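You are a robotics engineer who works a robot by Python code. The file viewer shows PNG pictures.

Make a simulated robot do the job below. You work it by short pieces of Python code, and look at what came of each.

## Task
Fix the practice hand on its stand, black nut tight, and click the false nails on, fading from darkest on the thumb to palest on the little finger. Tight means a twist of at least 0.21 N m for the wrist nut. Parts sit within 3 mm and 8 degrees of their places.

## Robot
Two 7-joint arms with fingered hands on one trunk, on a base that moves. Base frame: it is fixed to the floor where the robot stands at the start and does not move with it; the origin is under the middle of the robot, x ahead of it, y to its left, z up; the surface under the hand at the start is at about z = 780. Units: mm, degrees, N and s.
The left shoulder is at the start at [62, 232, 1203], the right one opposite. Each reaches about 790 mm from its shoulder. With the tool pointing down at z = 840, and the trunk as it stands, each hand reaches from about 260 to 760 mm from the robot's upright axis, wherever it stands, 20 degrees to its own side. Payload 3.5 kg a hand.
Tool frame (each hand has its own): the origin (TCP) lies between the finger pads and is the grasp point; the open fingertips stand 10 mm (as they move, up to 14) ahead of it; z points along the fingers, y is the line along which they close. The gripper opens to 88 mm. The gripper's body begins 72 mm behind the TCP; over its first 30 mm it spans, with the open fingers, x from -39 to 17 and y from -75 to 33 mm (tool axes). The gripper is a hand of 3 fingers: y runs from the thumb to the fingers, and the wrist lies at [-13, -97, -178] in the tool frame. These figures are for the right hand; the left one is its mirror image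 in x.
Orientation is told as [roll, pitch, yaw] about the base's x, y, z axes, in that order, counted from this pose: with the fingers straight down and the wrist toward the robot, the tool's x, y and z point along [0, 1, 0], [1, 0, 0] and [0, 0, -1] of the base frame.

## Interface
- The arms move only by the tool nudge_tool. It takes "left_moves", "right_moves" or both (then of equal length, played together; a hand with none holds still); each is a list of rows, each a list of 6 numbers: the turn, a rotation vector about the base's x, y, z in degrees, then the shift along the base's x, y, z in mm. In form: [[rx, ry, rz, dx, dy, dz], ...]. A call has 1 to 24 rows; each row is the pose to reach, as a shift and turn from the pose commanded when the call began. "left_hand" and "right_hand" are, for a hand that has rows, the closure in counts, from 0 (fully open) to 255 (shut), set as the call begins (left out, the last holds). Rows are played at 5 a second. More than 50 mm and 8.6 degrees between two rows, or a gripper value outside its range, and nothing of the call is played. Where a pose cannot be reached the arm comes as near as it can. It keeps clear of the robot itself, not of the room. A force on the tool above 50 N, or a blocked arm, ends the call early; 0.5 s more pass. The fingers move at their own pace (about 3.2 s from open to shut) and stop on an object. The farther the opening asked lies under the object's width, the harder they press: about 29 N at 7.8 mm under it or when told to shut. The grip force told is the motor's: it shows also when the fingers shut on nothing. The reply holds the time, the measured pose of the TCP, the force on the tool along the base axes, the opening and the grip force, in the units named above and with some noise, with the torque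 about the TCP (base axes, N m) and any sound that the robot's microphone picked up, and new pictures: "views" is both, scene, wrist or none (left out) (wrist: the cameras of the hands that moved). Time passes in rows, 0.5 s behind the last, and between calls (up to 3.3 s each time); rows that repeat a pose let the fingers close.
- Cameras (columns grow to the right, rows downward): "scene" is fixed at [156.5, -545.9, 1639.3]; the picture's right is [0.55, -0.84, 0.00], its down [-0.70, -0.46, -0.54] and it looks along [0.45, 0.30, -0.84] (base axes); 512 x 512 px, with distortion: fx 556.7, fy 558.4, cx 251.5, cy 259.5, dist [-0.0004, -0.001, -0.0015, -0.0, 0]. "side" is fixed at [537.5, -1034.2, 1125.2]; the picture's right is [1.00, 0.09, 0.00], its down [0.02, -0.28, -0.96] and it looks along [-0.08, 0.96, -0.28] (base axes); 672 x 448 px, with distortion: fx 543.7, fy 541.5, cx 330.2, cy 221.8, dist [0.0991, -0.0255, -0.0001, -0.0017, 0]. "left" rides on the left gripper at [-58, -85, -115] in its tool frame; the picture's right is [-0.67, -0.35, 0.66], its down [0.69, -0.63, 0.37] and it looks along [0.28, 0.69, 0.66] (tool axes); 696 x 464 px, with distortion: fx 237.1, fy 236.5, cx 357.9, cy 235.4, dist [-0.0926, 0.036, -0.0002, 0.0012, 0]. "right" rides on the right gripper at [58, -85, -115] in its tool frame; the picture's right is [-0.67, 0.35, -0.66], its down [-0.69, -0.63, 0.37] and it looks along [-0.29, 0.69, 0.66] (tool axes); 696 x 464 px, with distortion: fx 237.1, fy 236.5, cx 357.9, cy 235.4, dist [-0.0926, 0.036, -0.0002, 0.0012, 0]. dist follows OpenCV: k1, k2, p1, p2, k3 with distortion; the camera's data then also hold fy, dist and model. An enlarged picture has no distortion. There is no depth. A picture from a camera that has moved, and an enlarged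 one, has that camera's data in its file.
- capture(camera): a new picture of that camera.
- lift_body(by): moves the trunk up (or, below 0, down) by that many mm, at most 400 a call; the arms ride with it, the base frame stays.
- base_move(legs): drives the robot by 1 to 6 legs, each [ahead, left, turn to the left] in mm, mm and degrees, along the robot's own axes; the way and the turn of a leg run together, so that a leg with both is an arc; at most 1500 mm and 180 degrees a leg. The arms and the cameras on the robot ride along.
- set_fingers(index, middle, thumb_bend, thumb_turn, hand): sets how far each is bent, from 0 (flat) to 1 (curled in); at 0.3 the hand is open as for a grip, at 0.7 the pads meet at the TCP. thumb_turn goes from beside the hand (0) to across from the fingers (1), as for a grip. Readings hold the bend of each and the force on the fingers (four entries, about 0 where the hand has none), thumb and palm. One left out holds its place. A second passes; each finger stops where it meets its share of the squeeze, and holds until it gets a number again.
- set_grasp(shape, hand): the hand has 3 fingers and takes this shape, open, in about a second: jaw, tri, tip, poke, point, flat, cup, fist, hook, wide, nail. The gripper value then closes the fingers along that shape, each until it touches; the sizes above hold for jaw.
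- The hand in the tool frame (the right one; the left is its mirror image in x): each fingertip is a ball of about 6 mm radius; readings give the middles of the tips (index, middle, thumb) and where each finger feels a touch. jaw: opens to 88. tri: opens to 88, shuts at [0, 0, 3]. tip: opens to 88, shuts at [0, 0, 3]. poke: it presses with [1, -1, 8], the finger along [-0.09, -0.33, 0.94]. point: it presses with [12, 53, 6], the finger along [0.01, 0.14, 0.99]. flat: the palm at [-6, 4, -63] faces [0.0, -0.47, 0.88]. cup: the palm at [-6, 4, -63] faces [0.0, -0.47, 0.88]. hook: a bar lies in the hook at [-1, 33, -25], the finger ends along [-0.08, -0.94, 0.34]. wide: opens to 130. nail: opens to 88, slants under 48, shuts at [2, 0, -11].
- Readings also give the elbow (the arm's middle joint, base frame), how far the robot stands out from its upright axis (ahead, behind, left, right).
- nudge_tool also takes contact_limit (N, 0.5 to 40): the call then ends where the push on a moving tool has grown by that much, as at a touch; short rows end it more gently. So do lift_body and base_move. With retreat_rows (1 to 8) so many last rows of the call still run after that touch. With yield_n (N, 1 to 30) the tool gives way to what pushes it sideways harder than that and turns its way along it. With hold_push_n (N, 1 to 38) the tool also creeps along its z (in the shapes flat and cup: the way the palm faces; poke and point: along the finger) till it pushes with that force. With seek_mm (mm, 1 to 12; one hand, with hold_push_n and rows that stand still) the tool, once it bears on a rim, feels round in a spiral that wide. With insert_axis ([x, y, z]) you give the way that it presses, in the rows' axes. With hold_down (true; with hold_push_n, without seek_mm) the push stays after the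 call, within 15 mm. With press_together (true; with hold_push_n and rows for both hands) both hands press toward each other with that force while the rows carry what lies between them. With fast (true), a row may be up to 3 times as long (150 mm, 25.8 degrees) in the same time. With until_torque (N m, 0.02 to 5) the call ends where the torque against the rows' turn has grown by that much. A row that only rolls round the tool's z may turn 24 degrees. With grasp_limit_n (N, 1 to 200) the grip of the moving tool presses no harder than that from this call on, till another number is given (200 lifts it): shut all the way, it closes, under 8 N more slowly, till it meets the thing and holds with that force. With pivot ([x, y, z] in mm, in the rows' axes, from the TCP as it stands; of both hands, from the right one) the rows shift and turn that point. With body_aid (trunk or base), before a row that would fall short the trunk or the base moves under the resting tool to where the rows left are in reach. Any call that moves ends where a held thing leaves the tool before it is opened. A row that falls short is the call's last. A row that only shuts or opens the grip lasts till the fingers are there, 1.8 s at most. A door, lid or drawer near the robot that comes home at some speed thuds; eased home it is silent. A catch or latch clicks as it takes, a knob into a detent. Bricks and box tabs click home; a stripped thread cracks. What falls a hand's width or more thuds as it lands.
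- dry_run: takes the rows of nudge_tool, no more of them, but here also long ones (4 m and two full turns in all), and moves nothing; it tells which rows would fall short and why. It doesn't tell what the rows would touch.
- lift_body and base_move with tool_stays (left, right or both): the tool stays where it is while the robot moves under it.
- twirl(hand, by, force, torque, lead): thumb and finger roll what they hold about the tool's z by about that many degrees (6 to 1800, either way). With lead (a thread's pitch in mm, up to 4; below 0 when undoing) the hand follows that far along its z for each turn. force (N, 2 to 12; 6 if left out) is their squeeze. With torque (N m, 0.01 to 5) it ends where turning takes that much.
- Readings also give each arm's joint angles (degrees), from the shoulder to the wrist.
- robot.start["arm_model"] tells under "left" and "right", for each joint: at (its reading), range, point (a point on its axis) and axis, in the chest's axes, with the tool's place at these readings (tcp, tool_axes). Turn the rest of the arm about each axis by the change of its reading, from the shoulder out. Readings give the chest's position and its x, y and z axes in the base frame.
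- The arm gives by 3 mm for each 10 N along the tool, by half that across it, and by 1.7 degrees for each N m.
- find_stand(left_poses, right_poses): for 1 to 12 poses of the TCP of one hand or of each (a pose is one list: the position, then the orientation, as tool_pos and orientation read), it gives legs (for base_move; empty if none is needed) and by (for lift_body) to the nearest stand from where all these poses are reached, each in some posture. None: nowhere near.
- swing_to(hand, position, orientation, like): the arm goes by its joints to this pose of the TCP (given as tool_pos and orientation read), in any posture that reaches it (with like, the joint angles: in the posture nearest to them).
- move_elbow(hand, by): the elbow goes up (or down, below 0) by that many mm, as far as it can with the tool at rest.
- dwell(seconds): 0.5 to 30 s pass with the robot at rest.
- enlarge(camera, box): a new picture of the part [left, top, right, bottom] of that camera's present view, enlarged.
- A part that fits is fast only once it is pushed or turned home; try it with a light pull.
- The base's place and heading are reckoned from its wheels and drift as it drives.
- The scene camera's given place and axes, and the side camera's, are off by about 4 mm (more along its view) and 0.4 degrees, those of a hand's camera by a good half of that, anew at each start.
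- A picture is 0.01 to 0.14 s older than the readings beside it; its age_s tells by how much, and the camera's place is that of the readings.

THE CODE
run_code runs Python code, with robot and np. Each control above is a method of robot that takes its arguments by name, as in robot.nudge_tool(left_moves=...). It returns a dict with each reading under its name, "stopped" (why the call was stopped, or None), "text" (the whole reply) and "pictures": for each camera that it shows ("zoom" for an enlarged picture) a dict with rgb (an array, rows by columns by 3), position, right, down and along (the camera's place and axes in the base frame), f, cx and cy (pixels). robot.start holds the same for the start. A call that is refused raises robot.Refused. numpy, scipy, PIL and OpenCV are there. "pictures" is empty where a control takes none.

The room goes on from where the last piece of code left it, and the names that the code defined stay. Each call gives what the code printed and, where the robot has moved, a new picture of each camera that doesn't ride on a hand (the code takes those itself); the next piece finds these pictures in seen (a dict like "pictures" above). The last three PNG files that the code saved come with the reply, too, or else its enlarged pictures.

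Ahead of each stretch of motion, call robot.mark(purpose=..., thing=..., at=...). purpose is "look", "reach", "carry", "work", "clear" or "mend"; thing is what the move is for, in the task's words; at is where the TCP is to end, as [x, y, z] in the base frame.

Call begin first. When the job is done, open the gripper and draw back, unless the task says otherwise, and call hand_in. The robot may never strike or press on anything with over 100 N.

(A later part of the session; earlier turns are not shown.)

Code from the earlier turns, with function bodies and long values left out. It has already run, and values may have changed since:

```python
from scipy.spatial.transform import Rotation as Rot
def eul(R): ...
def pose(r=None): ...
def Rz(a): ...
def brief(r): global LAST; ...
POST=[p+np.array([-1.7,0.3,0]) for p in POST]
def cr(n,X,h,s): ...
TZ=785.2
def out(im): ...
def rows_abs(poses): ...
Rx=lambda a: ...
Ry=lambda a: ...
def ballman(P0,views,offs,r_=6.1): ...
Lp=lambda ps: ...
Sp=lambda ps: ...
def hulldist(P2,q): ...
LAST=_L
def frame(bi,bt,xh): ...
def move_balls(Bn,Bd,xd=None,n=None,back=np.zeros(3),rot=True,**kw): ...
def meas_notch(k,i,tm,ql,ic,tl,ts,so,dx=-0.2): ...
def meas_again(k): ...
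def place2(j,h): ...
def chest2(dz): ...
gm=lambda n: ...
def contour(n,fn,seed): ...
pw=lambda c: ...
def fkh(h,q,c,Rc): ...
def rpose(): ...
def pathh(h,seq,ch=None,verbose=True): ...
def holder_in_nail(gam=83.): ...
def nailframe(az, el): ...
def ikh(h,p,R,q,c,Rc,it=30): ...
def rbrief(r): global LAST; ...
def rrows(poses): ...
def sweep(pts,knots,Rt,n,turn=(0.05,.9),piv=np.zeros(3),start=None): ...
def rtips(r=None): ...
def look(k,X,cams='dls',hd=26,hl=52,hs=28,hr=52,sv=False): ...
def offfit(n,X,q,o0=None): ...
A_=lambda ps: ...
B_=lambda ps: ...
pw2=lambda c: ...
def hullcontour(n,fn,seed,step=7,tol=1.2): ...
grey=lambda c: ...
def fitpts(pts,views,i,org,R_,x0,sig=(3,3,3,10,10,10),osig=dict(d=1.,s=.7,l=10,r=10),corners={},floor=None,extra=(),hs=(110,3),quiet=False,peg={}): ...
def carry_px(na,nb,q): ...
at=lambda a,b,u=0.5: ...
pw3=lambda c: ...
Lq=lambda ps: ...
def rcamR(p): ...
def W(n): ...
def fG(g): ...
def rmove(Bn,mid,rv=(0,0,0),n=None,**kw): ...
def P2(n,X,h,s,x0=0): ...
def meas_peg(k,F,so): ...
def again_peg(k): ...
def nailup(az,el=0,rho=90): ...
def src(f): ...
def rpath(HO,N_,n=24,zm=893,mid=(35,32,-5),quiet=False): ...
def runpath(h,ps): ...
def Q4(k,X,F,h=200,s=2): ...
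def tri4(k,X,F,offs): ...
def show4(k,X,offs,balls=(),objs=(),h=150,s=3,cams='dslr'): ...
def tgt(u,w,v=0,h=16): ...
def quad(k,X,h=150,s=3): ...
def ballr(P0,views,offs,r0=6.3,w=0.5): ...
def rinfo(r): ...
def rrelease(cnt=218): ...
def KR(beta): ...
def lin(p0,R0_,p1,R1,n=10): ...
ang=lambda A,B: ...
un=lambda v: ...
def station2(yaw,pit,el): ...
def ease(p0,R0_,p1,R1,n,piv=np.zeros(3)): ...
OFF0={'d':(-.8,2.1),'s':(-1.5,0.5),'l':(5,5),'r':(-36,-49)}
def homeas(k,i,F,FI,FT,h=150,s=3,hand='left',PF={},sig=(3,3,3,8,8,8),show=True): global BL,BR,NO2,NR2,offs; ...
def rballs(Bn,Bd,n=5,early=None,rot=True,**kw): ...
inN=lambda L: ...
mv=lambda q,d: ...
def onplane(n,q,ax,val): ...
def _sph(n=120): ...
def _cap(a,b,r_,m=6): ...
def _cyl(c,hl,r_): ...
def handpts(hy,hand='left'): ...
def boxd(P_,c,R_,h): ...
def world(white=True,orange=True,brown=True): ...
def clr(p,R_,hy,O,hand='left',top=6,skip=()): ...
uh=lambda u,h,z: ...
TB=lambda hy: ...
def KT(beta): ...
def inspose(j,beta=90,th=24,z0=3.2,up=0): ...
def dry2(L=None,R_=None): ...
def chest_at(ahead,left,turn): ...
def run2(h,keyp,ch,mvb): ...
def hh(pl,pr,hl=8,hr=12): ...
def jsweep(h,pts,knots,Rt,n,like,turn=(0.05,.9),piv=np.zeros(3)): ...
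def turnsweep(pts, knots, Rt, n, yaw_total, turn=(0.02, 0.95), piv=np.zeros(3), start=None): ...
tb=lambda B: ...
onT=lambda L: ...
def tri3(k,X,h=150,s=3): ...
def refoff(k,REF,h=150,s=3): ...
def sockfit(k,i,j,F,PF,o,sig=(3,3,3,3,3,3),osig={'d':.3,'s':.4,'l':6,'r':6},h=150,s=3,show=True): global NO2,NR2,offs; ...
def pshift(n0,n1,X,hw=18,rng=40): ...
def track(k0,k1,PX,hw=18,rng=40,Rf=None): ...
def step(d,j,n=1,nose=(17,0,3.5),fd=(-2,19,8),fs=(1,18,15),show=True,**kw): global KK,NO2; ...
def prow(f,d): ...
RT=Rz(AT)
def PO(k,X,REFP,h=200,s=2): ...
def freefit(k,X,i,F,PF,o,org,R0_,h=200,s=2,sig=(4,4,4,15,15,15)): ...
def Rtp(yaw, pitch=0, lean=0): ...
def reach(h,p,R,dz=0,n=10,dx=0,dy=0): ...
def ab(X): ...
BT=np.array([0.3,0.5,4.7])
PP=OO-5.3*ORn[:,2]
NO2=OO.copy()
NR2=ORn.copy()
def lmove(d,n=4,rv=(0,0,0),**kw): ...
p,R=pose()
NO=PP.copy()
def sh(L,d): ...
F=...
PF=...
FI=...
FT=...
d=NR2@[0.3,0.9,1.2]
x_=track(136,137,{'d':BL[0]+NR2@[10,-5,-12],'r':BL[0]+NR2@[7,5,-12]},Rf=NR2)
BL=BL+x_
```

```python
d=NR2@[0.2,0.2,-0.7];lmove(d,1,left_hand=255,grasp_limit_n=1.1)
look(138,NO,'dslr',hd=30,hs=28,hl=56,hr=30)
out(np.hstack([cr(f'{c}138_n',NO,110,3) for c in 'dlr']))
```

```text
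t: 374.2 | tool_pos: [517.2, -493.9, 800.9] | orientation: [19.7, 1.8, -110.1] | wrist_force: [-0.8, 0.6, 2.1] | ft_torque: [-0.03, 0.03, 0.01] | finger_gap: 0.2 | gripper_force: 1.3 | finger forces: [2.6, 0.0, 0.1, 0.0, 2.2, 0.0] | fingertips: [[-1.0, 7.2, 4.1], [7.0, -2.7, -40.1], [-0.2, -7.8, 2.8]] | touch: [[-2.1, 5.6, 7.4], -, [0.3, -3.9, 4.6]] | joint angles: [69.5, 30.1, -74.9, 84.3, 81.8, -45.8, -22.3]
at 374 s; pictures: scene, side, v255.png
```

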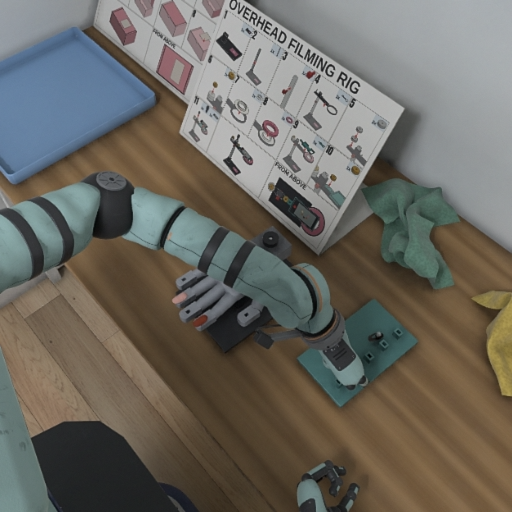

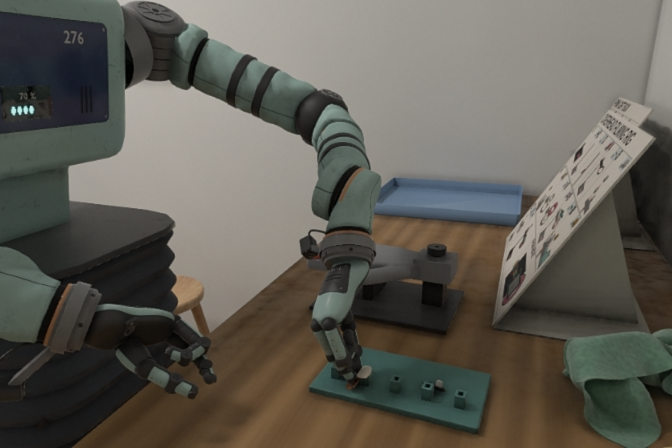

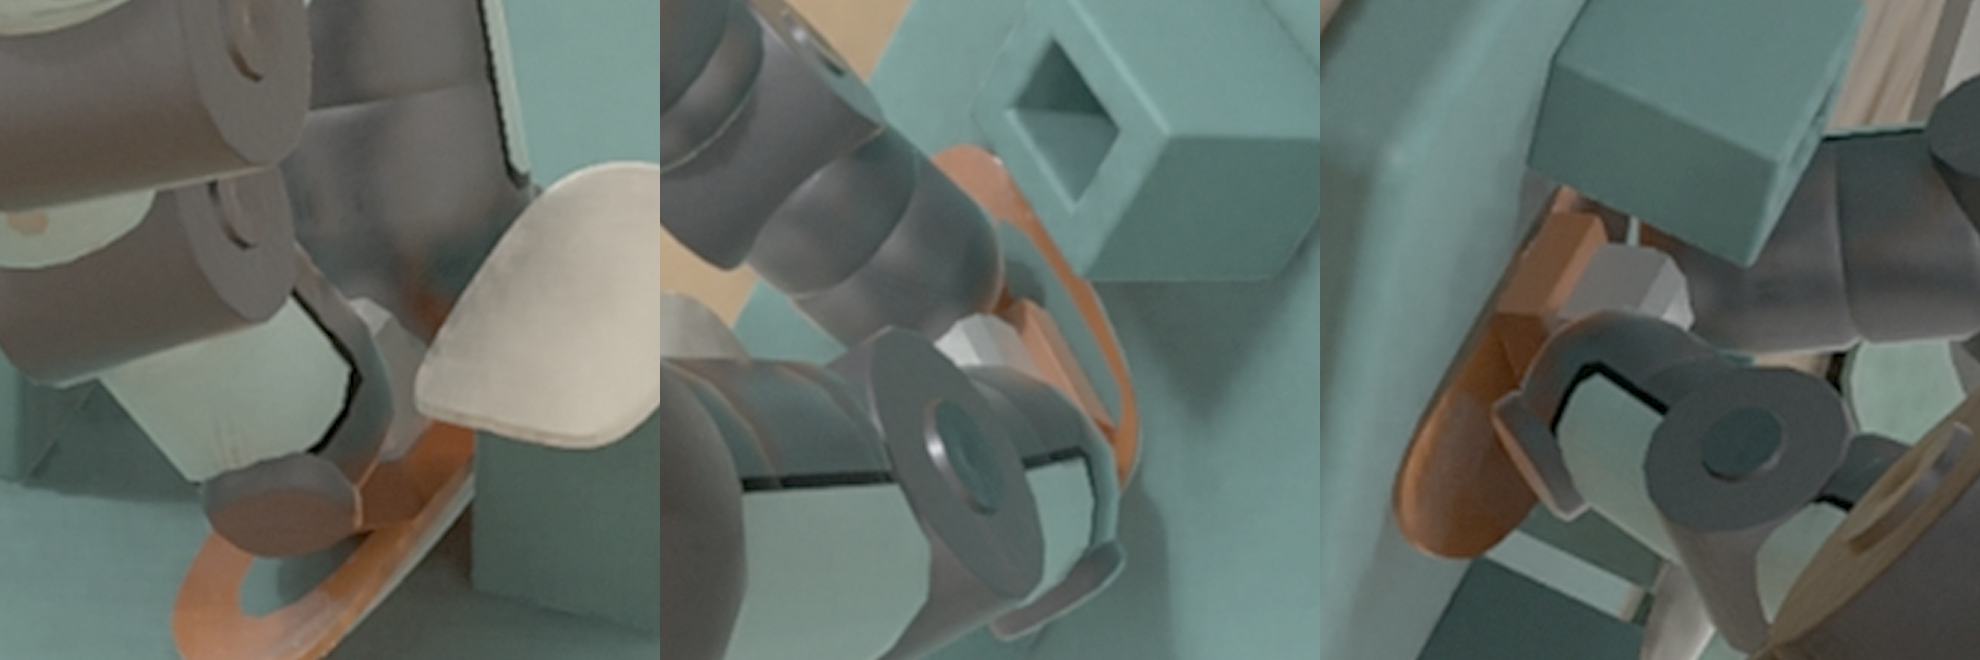

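```python
def AB(a,b,h): return np.r_[(POST[0]+RT@[b,a,0])[:2],TZ+h]
p,R=pose();b0=p+R@BT;bv=AB(20.2,1.2,9.8);e_=b0-bv
ps=sweep([AB(18.6,2.5,11.6)+e_,AB(15.5,12,11.9)+e_,AB(9.5,20.3,11.2)+e_],[0,.14,.55,1],Rz(-25)@R,6,turn=(.3,1),piv=BT)
O=world(True,False,True)
for p_,R_ in ps: print(ab(p_+R_@BT-e_),clr(p_-e_,R_,7.7,O,'left',4))
print(clr(p_-e_,R_,12,O,'left',4));print(runpath('left',ps))
```

```text
[19.07  2.02 11.31] [(2.7, 't0', 'white'), (3.1, 'tnail', 'tray'), (3.2, 'inail', 'tray'), (3.5, 't0', 'post1')]
[17.44  5.08 11.78] [(3.6, 'tnail', 'tray'), (3.7, 'inail', 'tray'), (4.1, 't0', 'white'), (5.0, 'i0', 'tray')]
[15.97 10.89 11.9 ] [(3.7, 'tnail', 'tray'), (3.8, 'inail', 'tray'), (4.5, 't0', 'white'), (5.1, 'i0', 'tray')]
[13.52 15.39 11.78] [(3.6, 'tnail', 'tray'), (3.7, 'inail', 'tray'), (4.1, 't0', 'post0'), (5.0, 'i0', 'tray')]
[11.03 18.68 11.45] [(3.1, 't0', 'post0'), (3.3, 'tnail', 'tray'), (3.4, 'inail', 'tray'), (4.6, 'i0', 'tray')]
[ 9.5 20.3 11.2] [(2.9, 't0', 'post0'), (3.0, 'tnail', 'tray'), (3.1, 'inail', 'tray'), (4.4, 'i0', 'tray')]
[(3.2, 'tnail', 'tray'), (3.8, 't0', 'post0'), (4.3, 'i0', 'tray'), (4.3, 'inail', 'tray')]
err 0 minmg 47 endmg 47 zw 977 q [ 68.  24. -68.  72. 109. -60. -62.] elb [ 436. -143. 1029.] wr [ 533. -409.  977.]
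at 374 s; pictures: none, as the robot has not moved
```

```python
robot.mark(purpose='mend',thing='orange false nail',at=ps[-1][0].round(1).tolist())
r=robot.nudge_tool(left_moves=rows_abs(ps));brief(r)
NO=AB(9.5,20.3,9);NR2=Rz(-25)@NR2;NO2=AB(9.5,20.3,10.5)+6*NR2[:,2]
look(139,NO,'dslr',hd=30,hs=28,hl=56,hr=30);quad(139,NO)
```

```text
t: 375.8 | tool_pos: [500.3, -507.7, 801.6] | orientation: [19.6, 2.0, -135.5] | wrist_force: [-0.2, 0.4, -0.2] | ft_torque: [-0.01, 0.02, 0.02] | finger_gap: 0.1 | gripper_force: 1.0 | finger forces: [1.3, 0.1, 0.0, 0.0, 1.3, 0.0] | fingertips: [[-1.0, 7.2, 4.1], [7.3, -3.2, -40.9], [1.2, -8.1, 3.0]] | touch: [[0.4, 2.4, 5.3], -, [-0.1, -2.8, 5.1]] | joint angles: [70.1, 24.9, -71.2, 73.4, 111.0, -57.6, -62.7]
at 376 s; pictures: scene, side, v256.png
```

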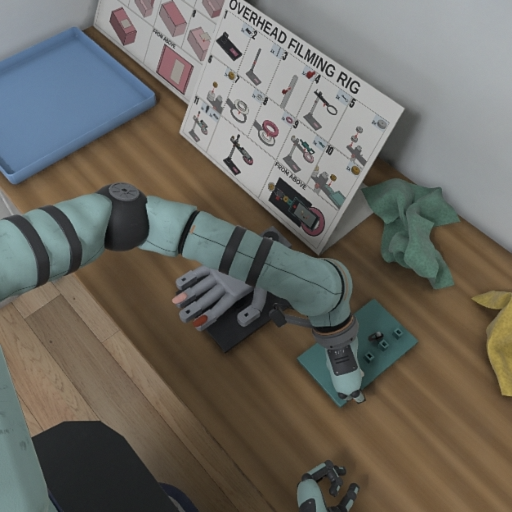

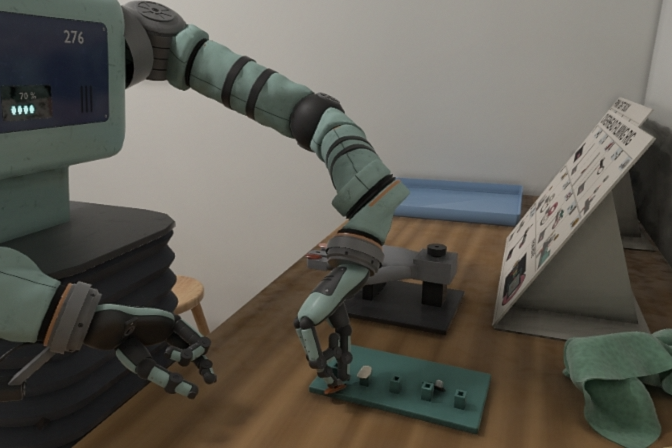

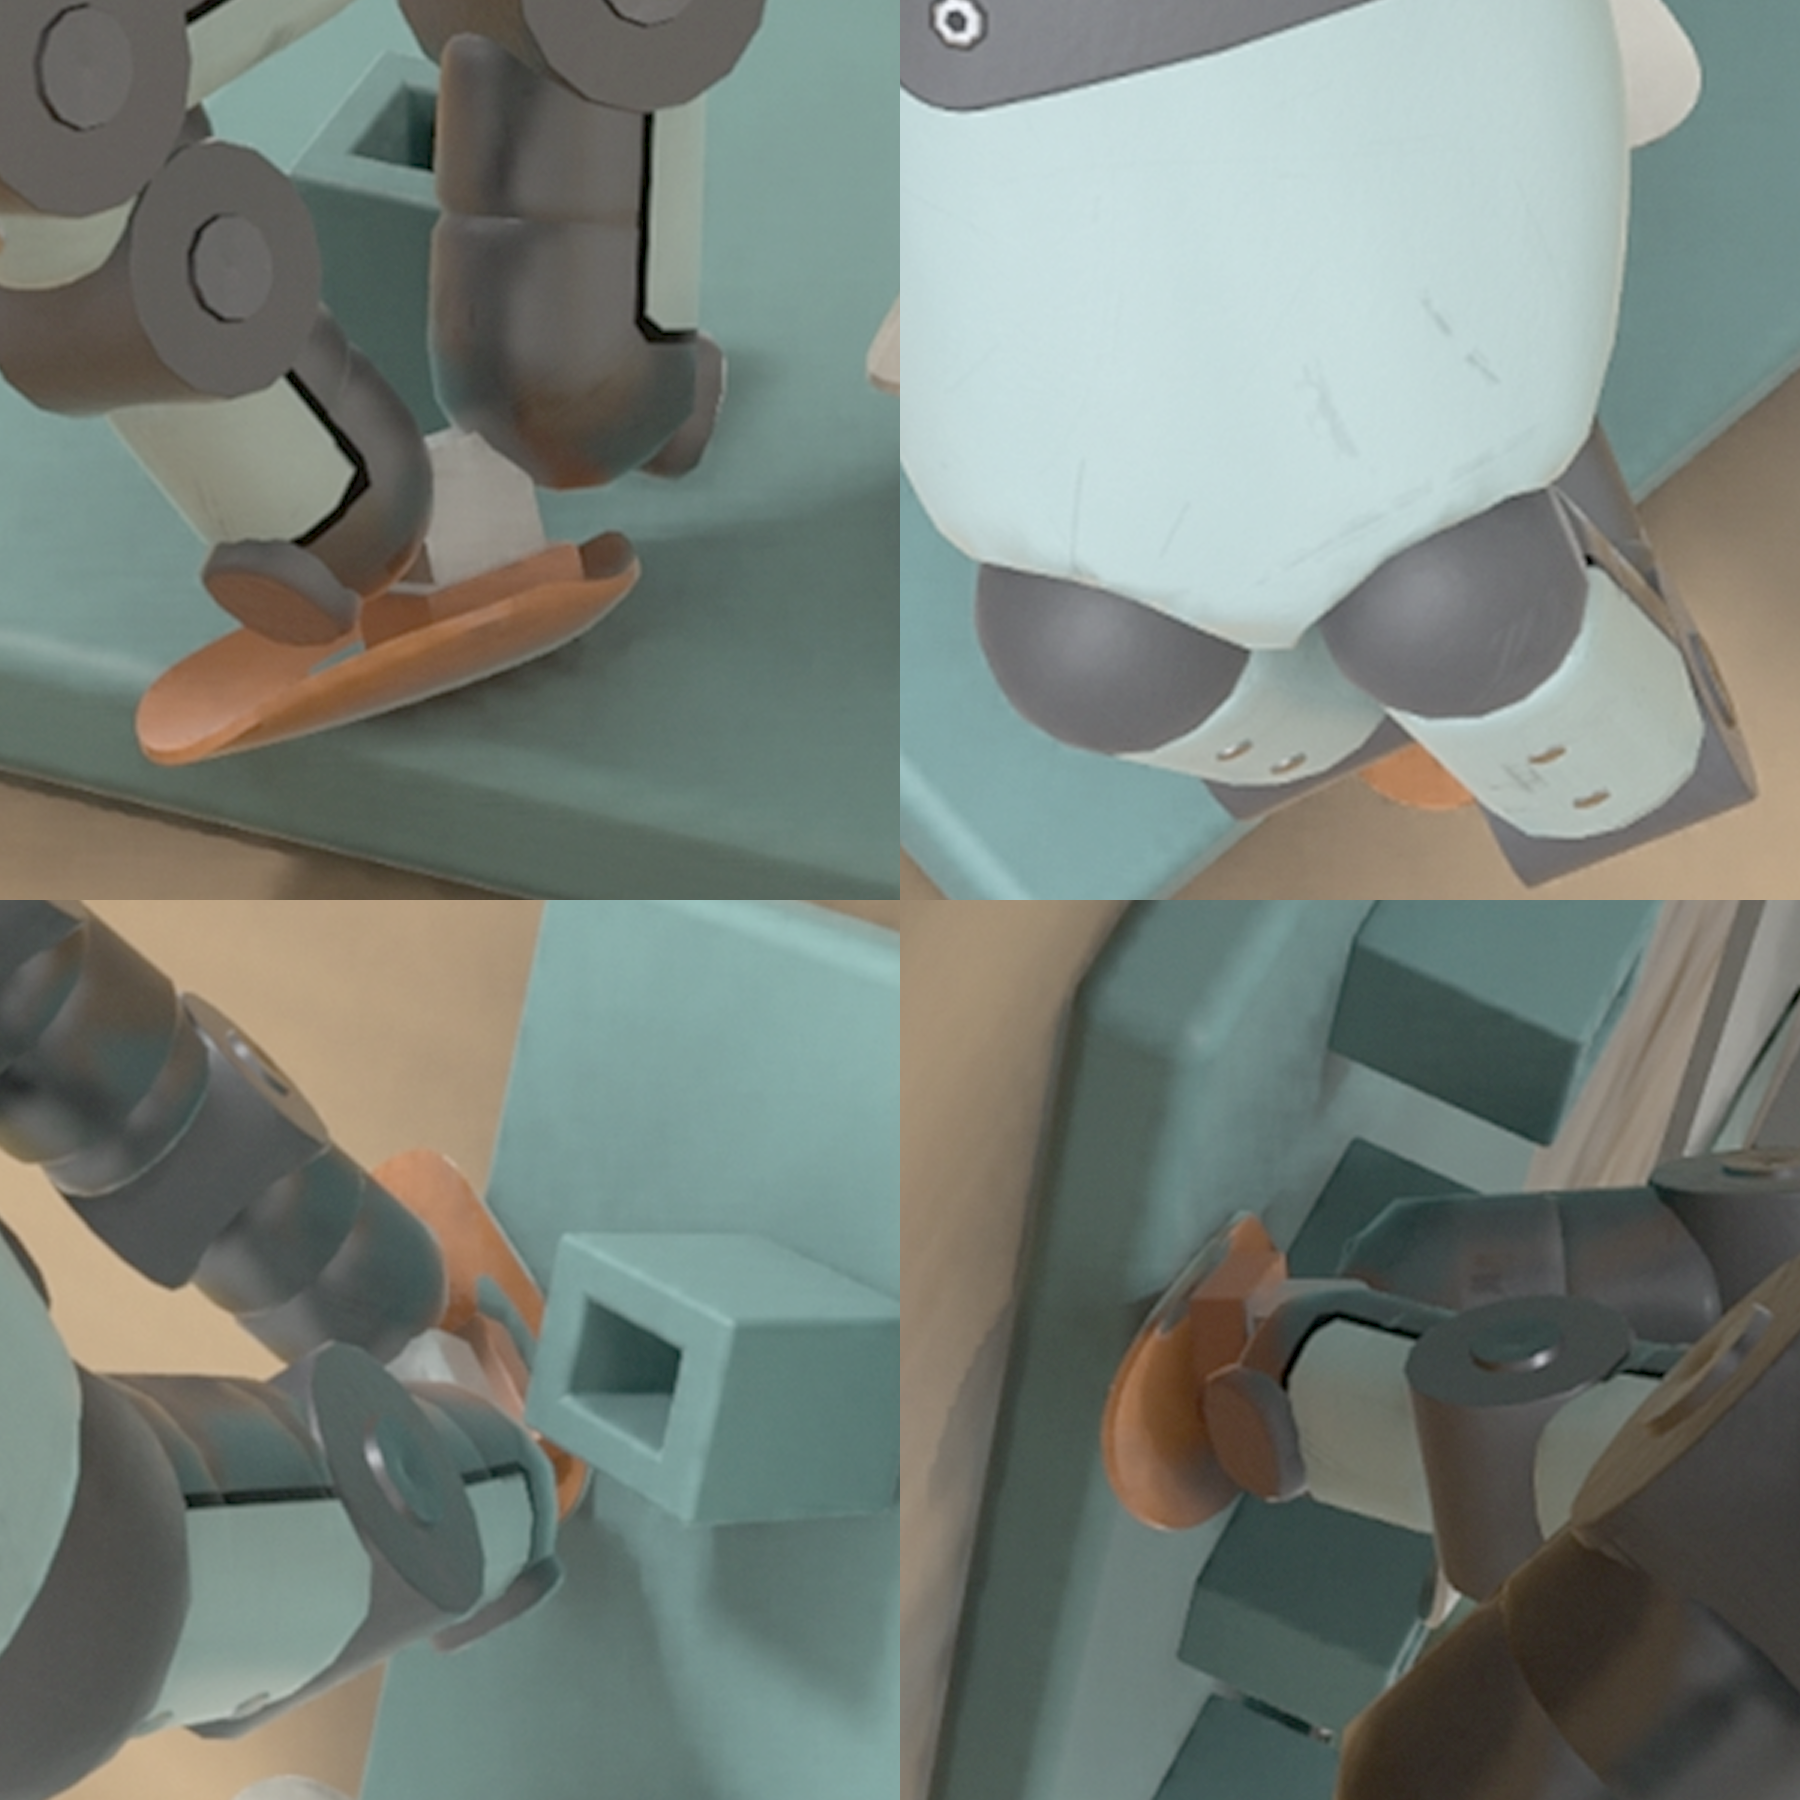

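```python
F={'d':[(136,725),(155,683),(200,650),(143,752),(170,766),(230,752),(330,722),(450,682),(550,645),(615,605),(640,570),(630,540),(610,532)],
'l':[(380,1162),(412,1149),(445,1160),(490,1220),(540,1305),(588,1470),(565,1518)],
'r':[(1101,1440),(1115,1375),(1160,1305),(1215,1235),(1247,1212),(1275,1240),(1113,1495),(1150,1527),(1190,1528),(1230,1503)],'s':[(1368,778),(1400,802),(1440,810),(1470,804)]}
PF={'d':[(428,436),(455,429),(533,490),(545,540)],'r':[(1290,1279),(1350,1278)]}
FI={'l':[(447,1290),(440,1250),(425,1225),(270,1355),(438,1325)],'d':[(434,490),(422,435),(395,388),(422,545),(385,590)]}
FT={'l':[(440,1383),(490,1398),(530,1435)],'d':[(435,385),(455,428),(570,490),(620,478),(670,440),(695,390)]}
OFF0.update({'l':(-10,10),'r':(6.5,-3.5)})
homeas(139,0,F,FI,FT,PF=PF,sig=(2,2,1,6,5,5));print(NO2,Rot.from_matrix(NR2).as_euler('xyz',degrees=True),ab(NO2),ab(BL))
HX=np.array([455,-540,789.])
for yl,pl in((-50,40),(-65,40),(-65,30),(-80,35)):
    RL=Rtp(yl,-pl,0);RR=RL@KT(85).T;pr=HX-RR@[0,0,9.9];pl_=HX+RR@[14.3,0,2.7]-RL@BT
    print(yl,pl,eul(RR),hh([(pl_,RL)],[(pr,RR)],10,7),clr(pl_,RL,10,O,'left',2),clr(pr,RR,7,O,'right',2))
    print('  L',reach('left',pl_,RL,0,1),'R',reach('right',pr,RR,0,3))
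```

```text
nail [0.85 0.63 0.38 0.46 3.52 3.66] peg tip [ 0.48  0.66 -5.6 ] cost 22.0 {'d139_n': [0.8, 1.5], 'l139_n': [-12.8, 14.2], 'r139_n': [3.1, -4.7], 's139_n': [4.2, -0.9]}
(np.float64(5.77), np.float64(0.21)) (np.float64(6.41), np.float64(0.25)) 
balls in nail [[ 7.37 -0.39 -6.2 ]
 [-7.68 -0.79 -7.76]] 
read [[ 7.4  -3.19 -4.56]
 [-7.95 -4.44 -6.32]]
balls in tool [[-3.51  6.9   5.19]
 [-2.16 -8.16  4.34]]
nail in left tool [-2.91 -0.14 11.75] [-127.81 -119.28    1.55]
nail in right tool [-19.01 104.37 104.62] [121.67 -12.29 -95.51]
[ 502.62 -508.05  789.57] [-156.19    0.66 -140.45] [10.97 21.75  4.37] [[ 5.15 26.85 10.11]
 [13.04 14.05 11.87]]
-50 40 [49.89  3.83 36.78] [4] [(4.2, 'tnail', 'table'), (6.6, 't0', 'table')] [(6.8, 'inail', 'table'), (7.5, 'tnail', 'table')]
  L ['q[39, 21, -70, 99, 128, 52, -114] mg36 el[336, -90, 909] wr[335, -376, 875]'] R ['q[41, 28, -25, 65, 124, -96, 9] mg40 el[189, -718, 943] wr[474, -715, 906]']
-65 40 [49.89  3.83 21.78] [4] [(4.2, 'tnail', 'table'), (6.6, 't0', 'table')] [(6.8, 'inail', 'table'), (7.5, 'tnail', 'table')]
  L ['q[51, 29, -80, 97, 132, 35, -95] mg32 el[390, -76, 960] wr[381, -350, 875]'] R ['q[32, 33, -25, 79, 115, -77, 15] mg49 el[143, -739, 931] wr[428, -714, 906]', 'q[76, 52, -108, 80, -2, 37, 114] mg39 el[239, -790, 1108] wr[428, -714, 906]', 'q[76, 52, -108, 80, -163, -37, -47] mg1 el[239, -790, 1109] wr[428, -714, 906]']
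-65 30 [59.91  4.33 22.5 ] [4] [(7.5, 'tnail', 'table'), (10.1, 't0', 'table')] [(6.7, 'inail', 'table'), (7.0, 'i0', 'table')]
  L ['q[15, -5, -27, 98, 37, -50, -13] mg18 el[196, -160, 858] wr[389, -367, 909]'] R ['q[33, 29, -20, 70, 123, -86, 14] mg41 el[152, -720, 922] wr[436, -731, 879]', 'q[57, 50, -78, 71, -36, 53, 131] mg41 el[202, -790, 1034] wr[436, -731, 879]']
-80 35 [54.9   4.09  7.13] [4] [(5.8, 'tnail', 'table'), (8.3, 't0', 'table')] [(6.8, 'inail', 'table'), (7.3, 'i0', 'table')]
  L ['q[28, 14, -40, 92, 67, -36, -27] mg37 el[292, -97, 882] wr[435, -346, 893]'] R ['q[25, 35, -24, 88, 107, -62, 22] mg56 el[102, -743, 919] wr[386, -711, 893]']
at 376 s; pictures: v257.png
```

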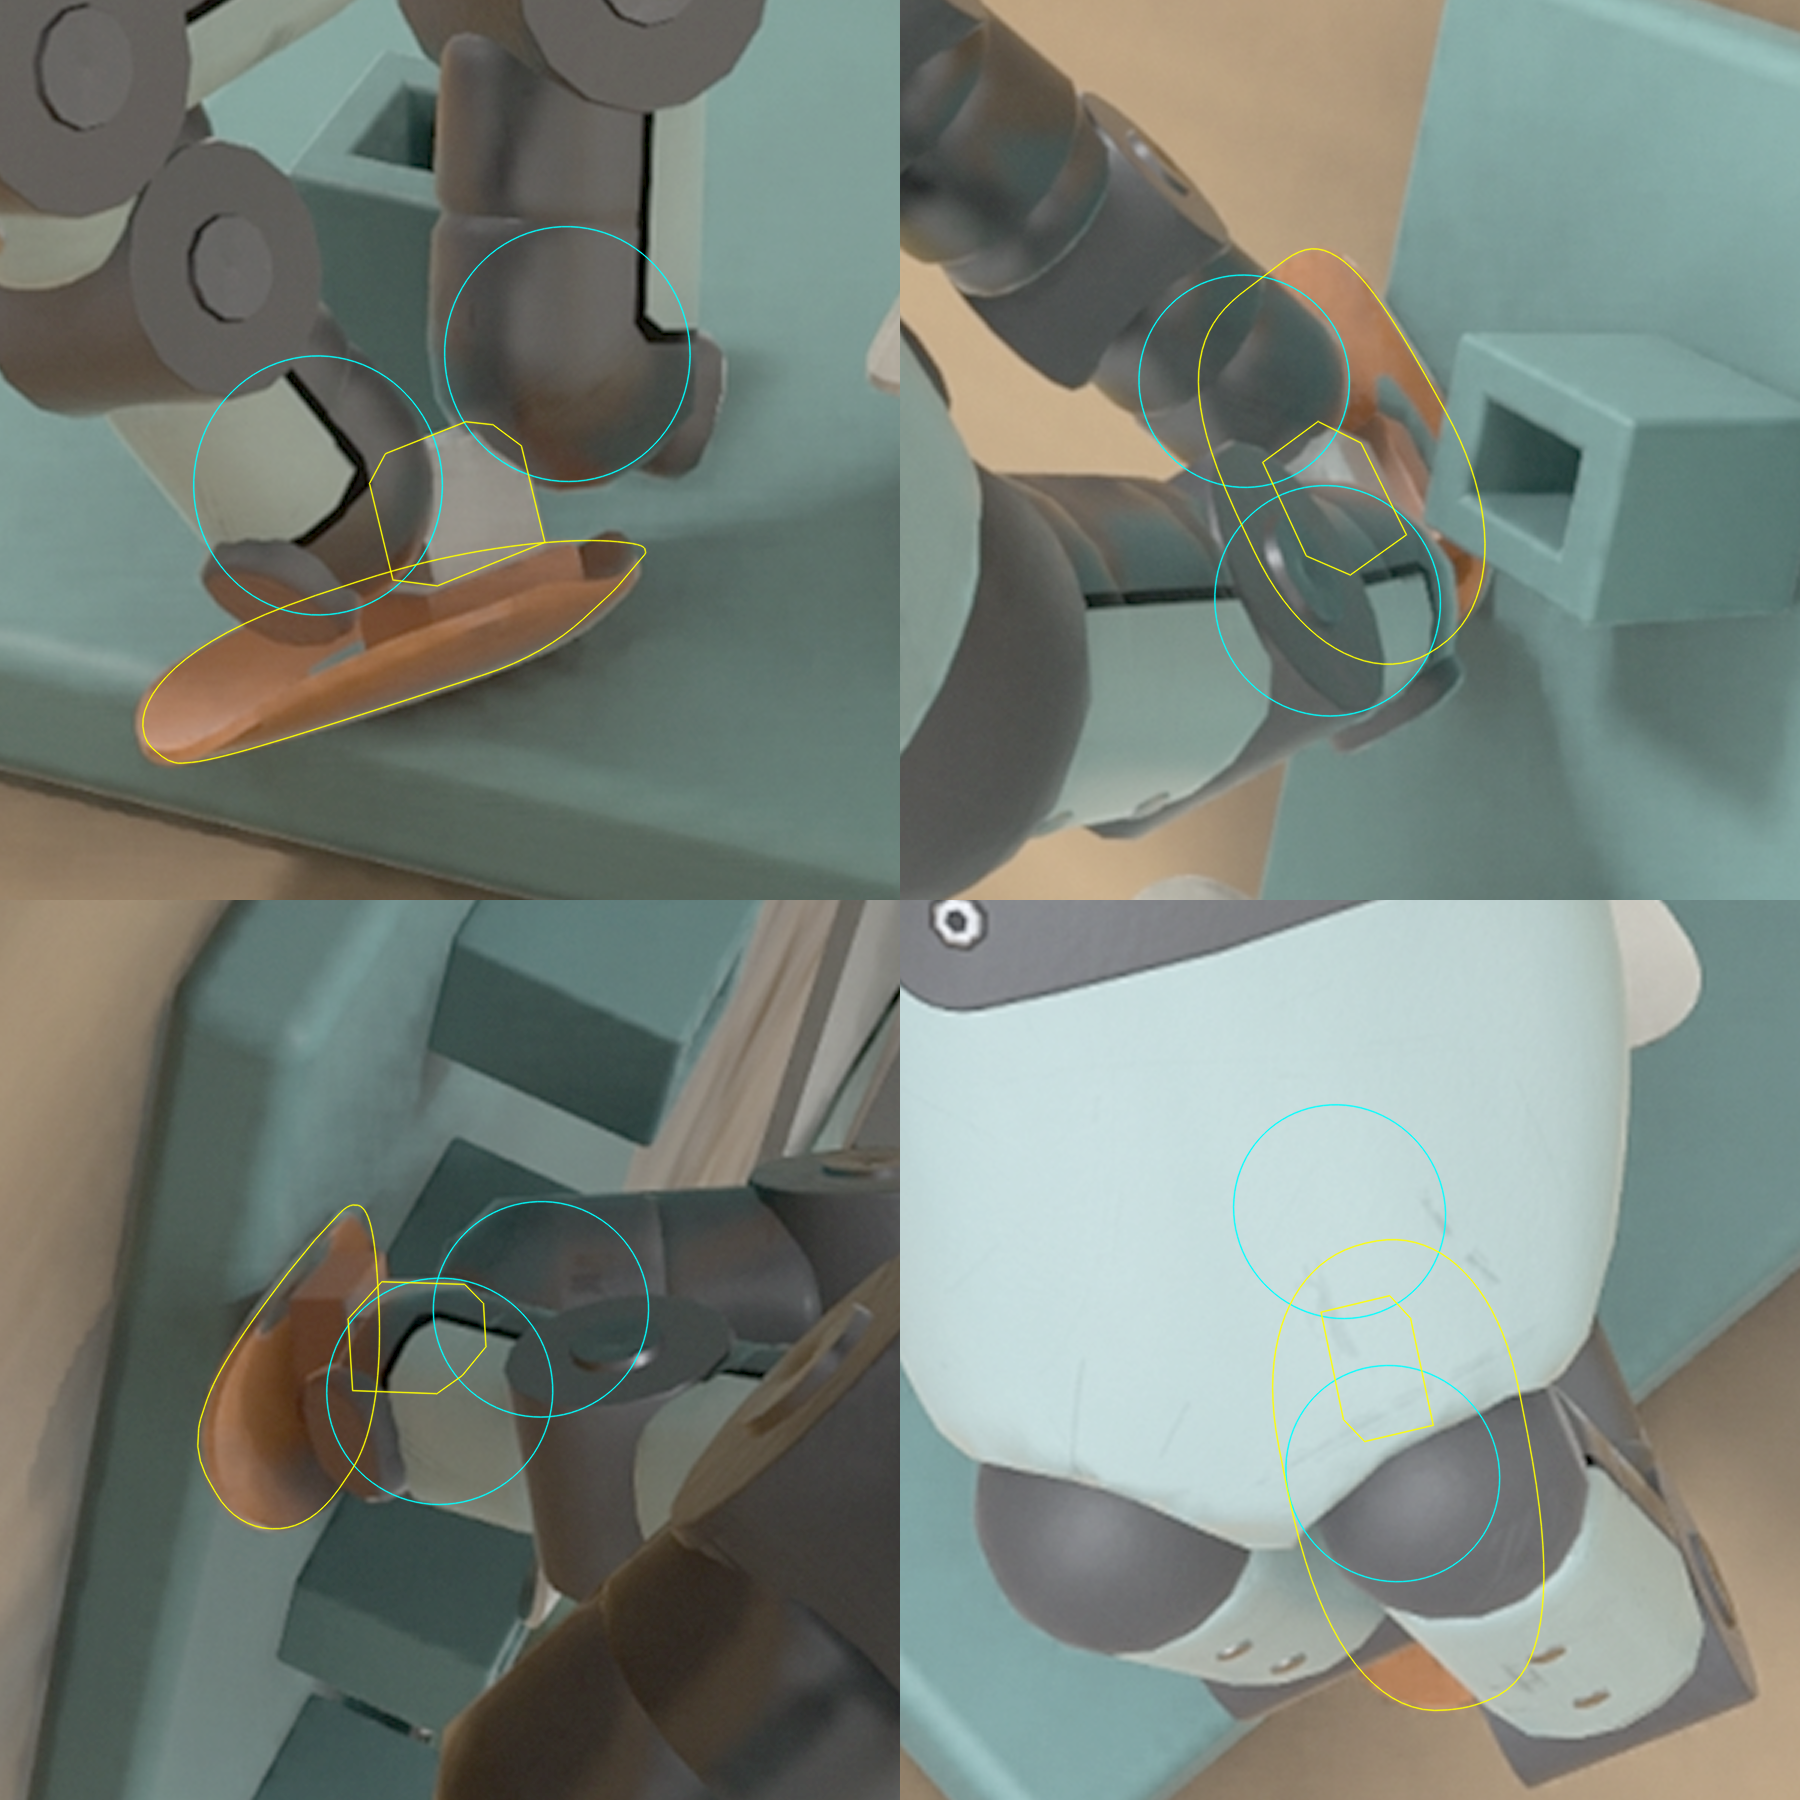

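```python
OO=NO2+[0,0,-.3];ORn=Rz(-140.5)@Ry(2)@Rx(-156.3);OP=OO.copy()
HX=np.array([440,-552,790.]);RLh=Rtp(-70,-30,0);RRh=RLh@KT(85).T
LW=HX+RRh@[14.3,0,2.7]-RLh[:,2]*26
RP2=Rtp(129.5,14,0);PP=OO-5.2*ORn[:,2];RHV=PP-RP2[:,2]*14
p,R=pose();b0=p+R@BT;n=20
psL=[(p,R)]+sweep([b0-R[:,2]*14,np.array([474,-488,838.]),np.array([445,-505,842.]),LW],[0,.13,.42,.75,1],RLh,n-1,turn=(.12,.9),piv=BT)
psR=sweep([np.array([410,-600,830.]),np.array([470,-585,832.]),np.array([497,-528,828.]),RHV],[0,.28,.58,.85,1],RP2,n,turn=(.08,.92),piv=BT,start=rpose())
print(runpath('left',psL));print(runpath('right',psR));print(dry2(psL,psR));print(hh(psL,psR,12,9))
O=world(True,False,True);O['orange']=(OO+Rz(-140.5)@[4.8,0,.5],Rz(-140.5),[13.6,7,5])
print([clr(a,b,12,O,'left',1)[0] for a,b in psL]);print([clr(a,b,9,O,'right',1)[0] for a,b in psR])
print(max(ang(a[1],b[1]) for a,b in zip(psL,psL[1:])),max(ang(a[1],b[1]) for a,b in zip(psR,psR[1:])))
print(LAST['right_fingertips'])
```

```text
err 0 minmg 37 endmg 38 zw 933 q [ 29.  15. -46. 104.  32. -44.  18.] elb [294. -93. 884.] wr [ 385. -361.  933.]
err 0 minmg 11 endmg 36 zw 926 q [ 76.  28. -74.  67. 128. -95. -67.] elb [ 306. -686. 1073.] wr [ 541. -535. 1008.]
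every row is in reach
[83, 83, 82, 80, 79, 76, 71, 62, 53, 43, 30, 17, 1, 0, 1, 2, 9, 14, 17, 20]
[(-4.5, 'i0', 'orange'), (-2.7, 'inail', 'orange'), (-0.6, 'inail', 'orange'), (3.5, 'inail', 'orange'), (8.5, 'inail', 'orange'), (10.1, 'tnail', 'post0'), (16.2, 'tnail', 'post0'), (22.9, 'tnail', 'post0'), (29.6, 'tnail', 'post0'), (33.3, 'tnail', 'post0'), (37.6, 'tnail', 'post0'), (42.4, 'tnail', 'post0'), (47.6, 'tnail', 'post0'), (49.0, 'tnail', 'table'), (47.5, 'tnail', 'table'), (43.9, 'tnail', 'table'), (39.5, 'tnail', 'table'), (35.4, 'tnail', 'table'), (32.1, 'tnail', 'table'), (30.0, 'tnail', 'table')]
[(38.4, 'tnail', 'table'), (39.4, 'tnail', 'table'), (40.6, 'tnail', 'table'), (42.3, 'inail', 'table'), (43.0, 'inail', 'table'), (43.5, 'inail', 'table'), (43.5, 'inail', 'table'), (43.6, 'inail', 'table'), (43.6, 'inail', 'table'), (43.6, 'inail', 'table'), (43.5, 'inail', 'table'), (43.1, 'inail', 'table'), (38.9, 'inail', 'orange'), (28.5, 'inail', 'orange'), (24.0, 'inail', 'orange'), (22.0, 'inail', 'orange'), (17.3, 'inail', 'orange'), (11.9, 'inail', 'orange'), (7.0, 'inail', 'post0'), (3.2, 'inail', 'post0')]
6.505315293211529 6.52699050239258
[[-0.3, 11.9, 4.0], [-5.9, -2.4, -39.1], [0.4, -13.6, 2.5]]
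at 376 s; pictures: scene, side
```

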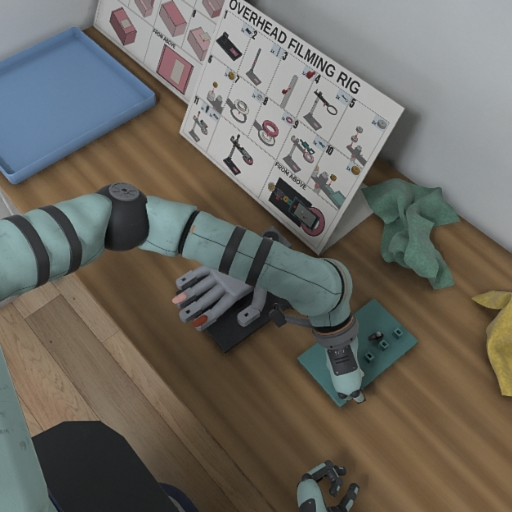

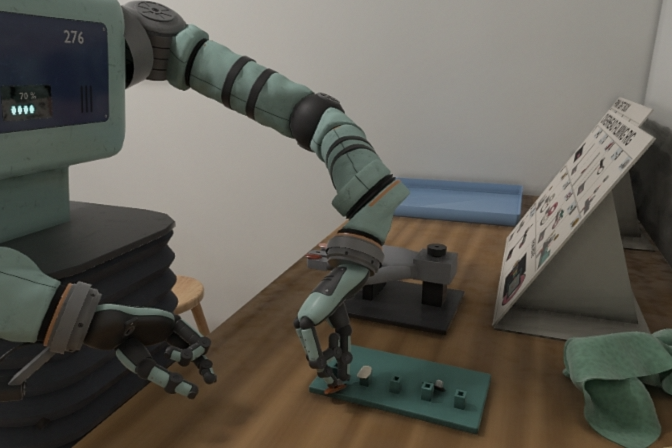

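```python
LW=HX+RRh@[14.3,0,2.7]-RLh[:,2]*35+[-18,22,-6]
psL=[(p,R)]+sweep([b0-R[:,2]*14,np.array([470,-488,834.]),np.array([432,-495,835.]),LW],[0,.11,.38,.7,1],RLh,n-1,turn=(.1,.85),piv=BT)
psR=sweep([np.array([425,-598,828.]),np.array([485,-580,830.]),np.array([502,-530,826.]),RHV],[0,.3,.6,.85,1],RP2,n,turn=(.1,.95),piv=BT,start=rpose())
print(LW,runpath('left',psL));print(runpath('right',psR));print(dry2(psL,psR));print(hh(psL,psR,12,9))
print([clr(a,b,12,O,'left',1)[0] for a,b in psL[:7]]);print([clr(a,b,9,O,'right',1)[0] for a,b in psR[-5:]])
print(clr(PP-RP2@BT,RP2,9,O,'right',5,skip=('orange',)))
```

```text
[ 413.95 -504.24  825.3 ] err 0 minmg 33 endmg 33 zw 935 q [ 24.  18. -46. 111.  32. -47.  18.] elb [274. -69. 876.] wr [ 365. -335.  935.]
err 0 minmg 11 endmg 35 zw 926 q [ 76.  28. -74.  67. 129. -95. -67.] elb [ 306. -686. 1074.] wr [ 541. -535. 1008.]
every row is in reach
[82, 80, 77, 74, 71, 67, 60, 53, 45, 34, 26, 23, 17, 13, 16, 21, 25, 29, 31, 32]
[(-4.5, 'i0', 'orange'), (-2.7, 'inail', 'orange'), (0.6, 'inail', 'orange'), (5.3, 'inail', 'orange'), (8.9, 'tnail', 'post0'), (11.8, 'tnail', 'post0'), (17.6, 'tnail', 'post0')]
[(19.9, 'inail', 'orange'), (15.6, 'inail', 'orange'), (10.6, 'inail', 'orange'), (6.9, 'inail', 'post0'), (3.2, 'inail', 'post0')]
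[(-0.9, 'inail', 'tray'), (0.3, 'i0', 'tray'), (0.5, 'ij', 'post0'), (0.9, 'i1', 'post0'), (1.0, 'i0', 'post0')]
at 376 s; pictures: scene, side
```

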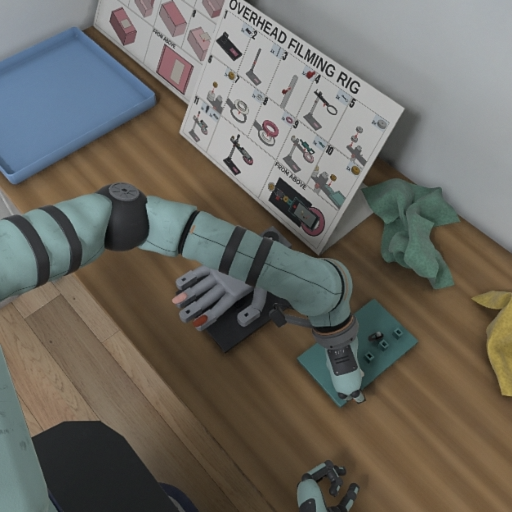

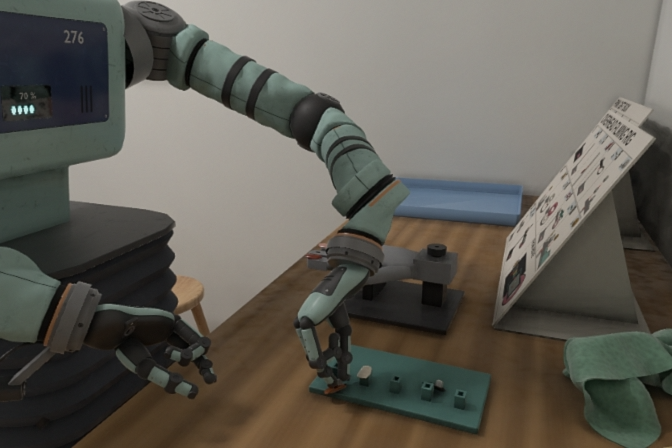

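```python
RP2=Rtp(134,13,0);RHV=PP+ORn[:,0]*1.0-RP2[:,2]*15
psL=[(p,R)]+sweep([b0-R[:,2]*14,np.array([470,-488,834.]),np.array([432,-495,835.]),LW],[0,.13,.4,.72,1],RLh,15,turn=(.1,.95),piv=BT);psL+=psL[-1:]*4
psR=sweep([np.array([425,-600,828.]),np.array([488,-583,830.]),np.array([504,-532,826.]),RHV],[0,.3,.6,.85,1],RP2,n,turn=(.1,.95),piv=BT,start=rpose())
h_=hh(psL,psR,12,9);t_=dry2(psL,psR);print(h_,t_,max(ang(a[1],b[1]) for a,b in zip(psL,psL[1:])))
assert min(h_)>=18 and 'every row' in t_
robot.mark(purpose='reach',thing='orange false nail',at=psR[-1][0].round(1).tolist())
r=robot.nudge_tool(left_moves=rows_abs(psL),right_moves=rrows(psR),left_hand=225,right_hand=233,grasp_limit_n=1.3);brief(r);rbrief(r)
NO=PP+[0,0,4];look(140,NO,'dslr',hd=30,hs=28,hl=40,hr=56);quad(140,NO)
```

```text
[82, 81, 78, 76, 73, 69, 63, 54, 42, 33, 31, 32, 26, 24, 27, 29, 29, 30, 29, 29] every row is in reach 7.5580168527803355
t: 380.3 | tool_pos: [413.1, -500.4, 829.8] | orientation: [0.0, -29.8, -69.5] | wrist_force: [-0.4, 0.0, 0.2] | ft_torque: [0.01, 0.02, -0.01] | finger_gap: 9.5 | gripper_force: 0.0 | finger forces: [0.1, 0.0, 0.0, 0.0, 0.1, 0.0] | fingertips: [[-0.1, 11.2, 2.6], [6.8, -3.3, -41.1], [0.3, -12.3, 3.6]] | joint angles: [27.0, 21.8, -49.4, 112.2, 28.0, -45.8, 25.9] | right joints allow a turn about the tool's z of: [60.0, -140.0]
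t: 380.3 | tool_pos: [498.4, -503.9, 813.3] | orientation: [-0.1, 13.1, 134.3] | wrist_force: [-0.3, -0.1, 0.2] | ft_torque: [-0.02, -0.02, 0.01] | finger_gap: 4.4 | gripper_force: 0.1 | finger forces: [0.0, 0.0, 0.1, 0.0, 0.0, 0.0] | fingertips: [[1.4, 8.8, 3.7], [-5.9, -2.4, -39.1], [0.0, -10.4, 2.7]] | joint angles: [83.2, 29.1, -86.5, 66.6, 137.6, -88.4, -76.1] | elbow: [313.1, -685.5, 1104.7]
at 380 s; pictures: scene, side, v258.png
```

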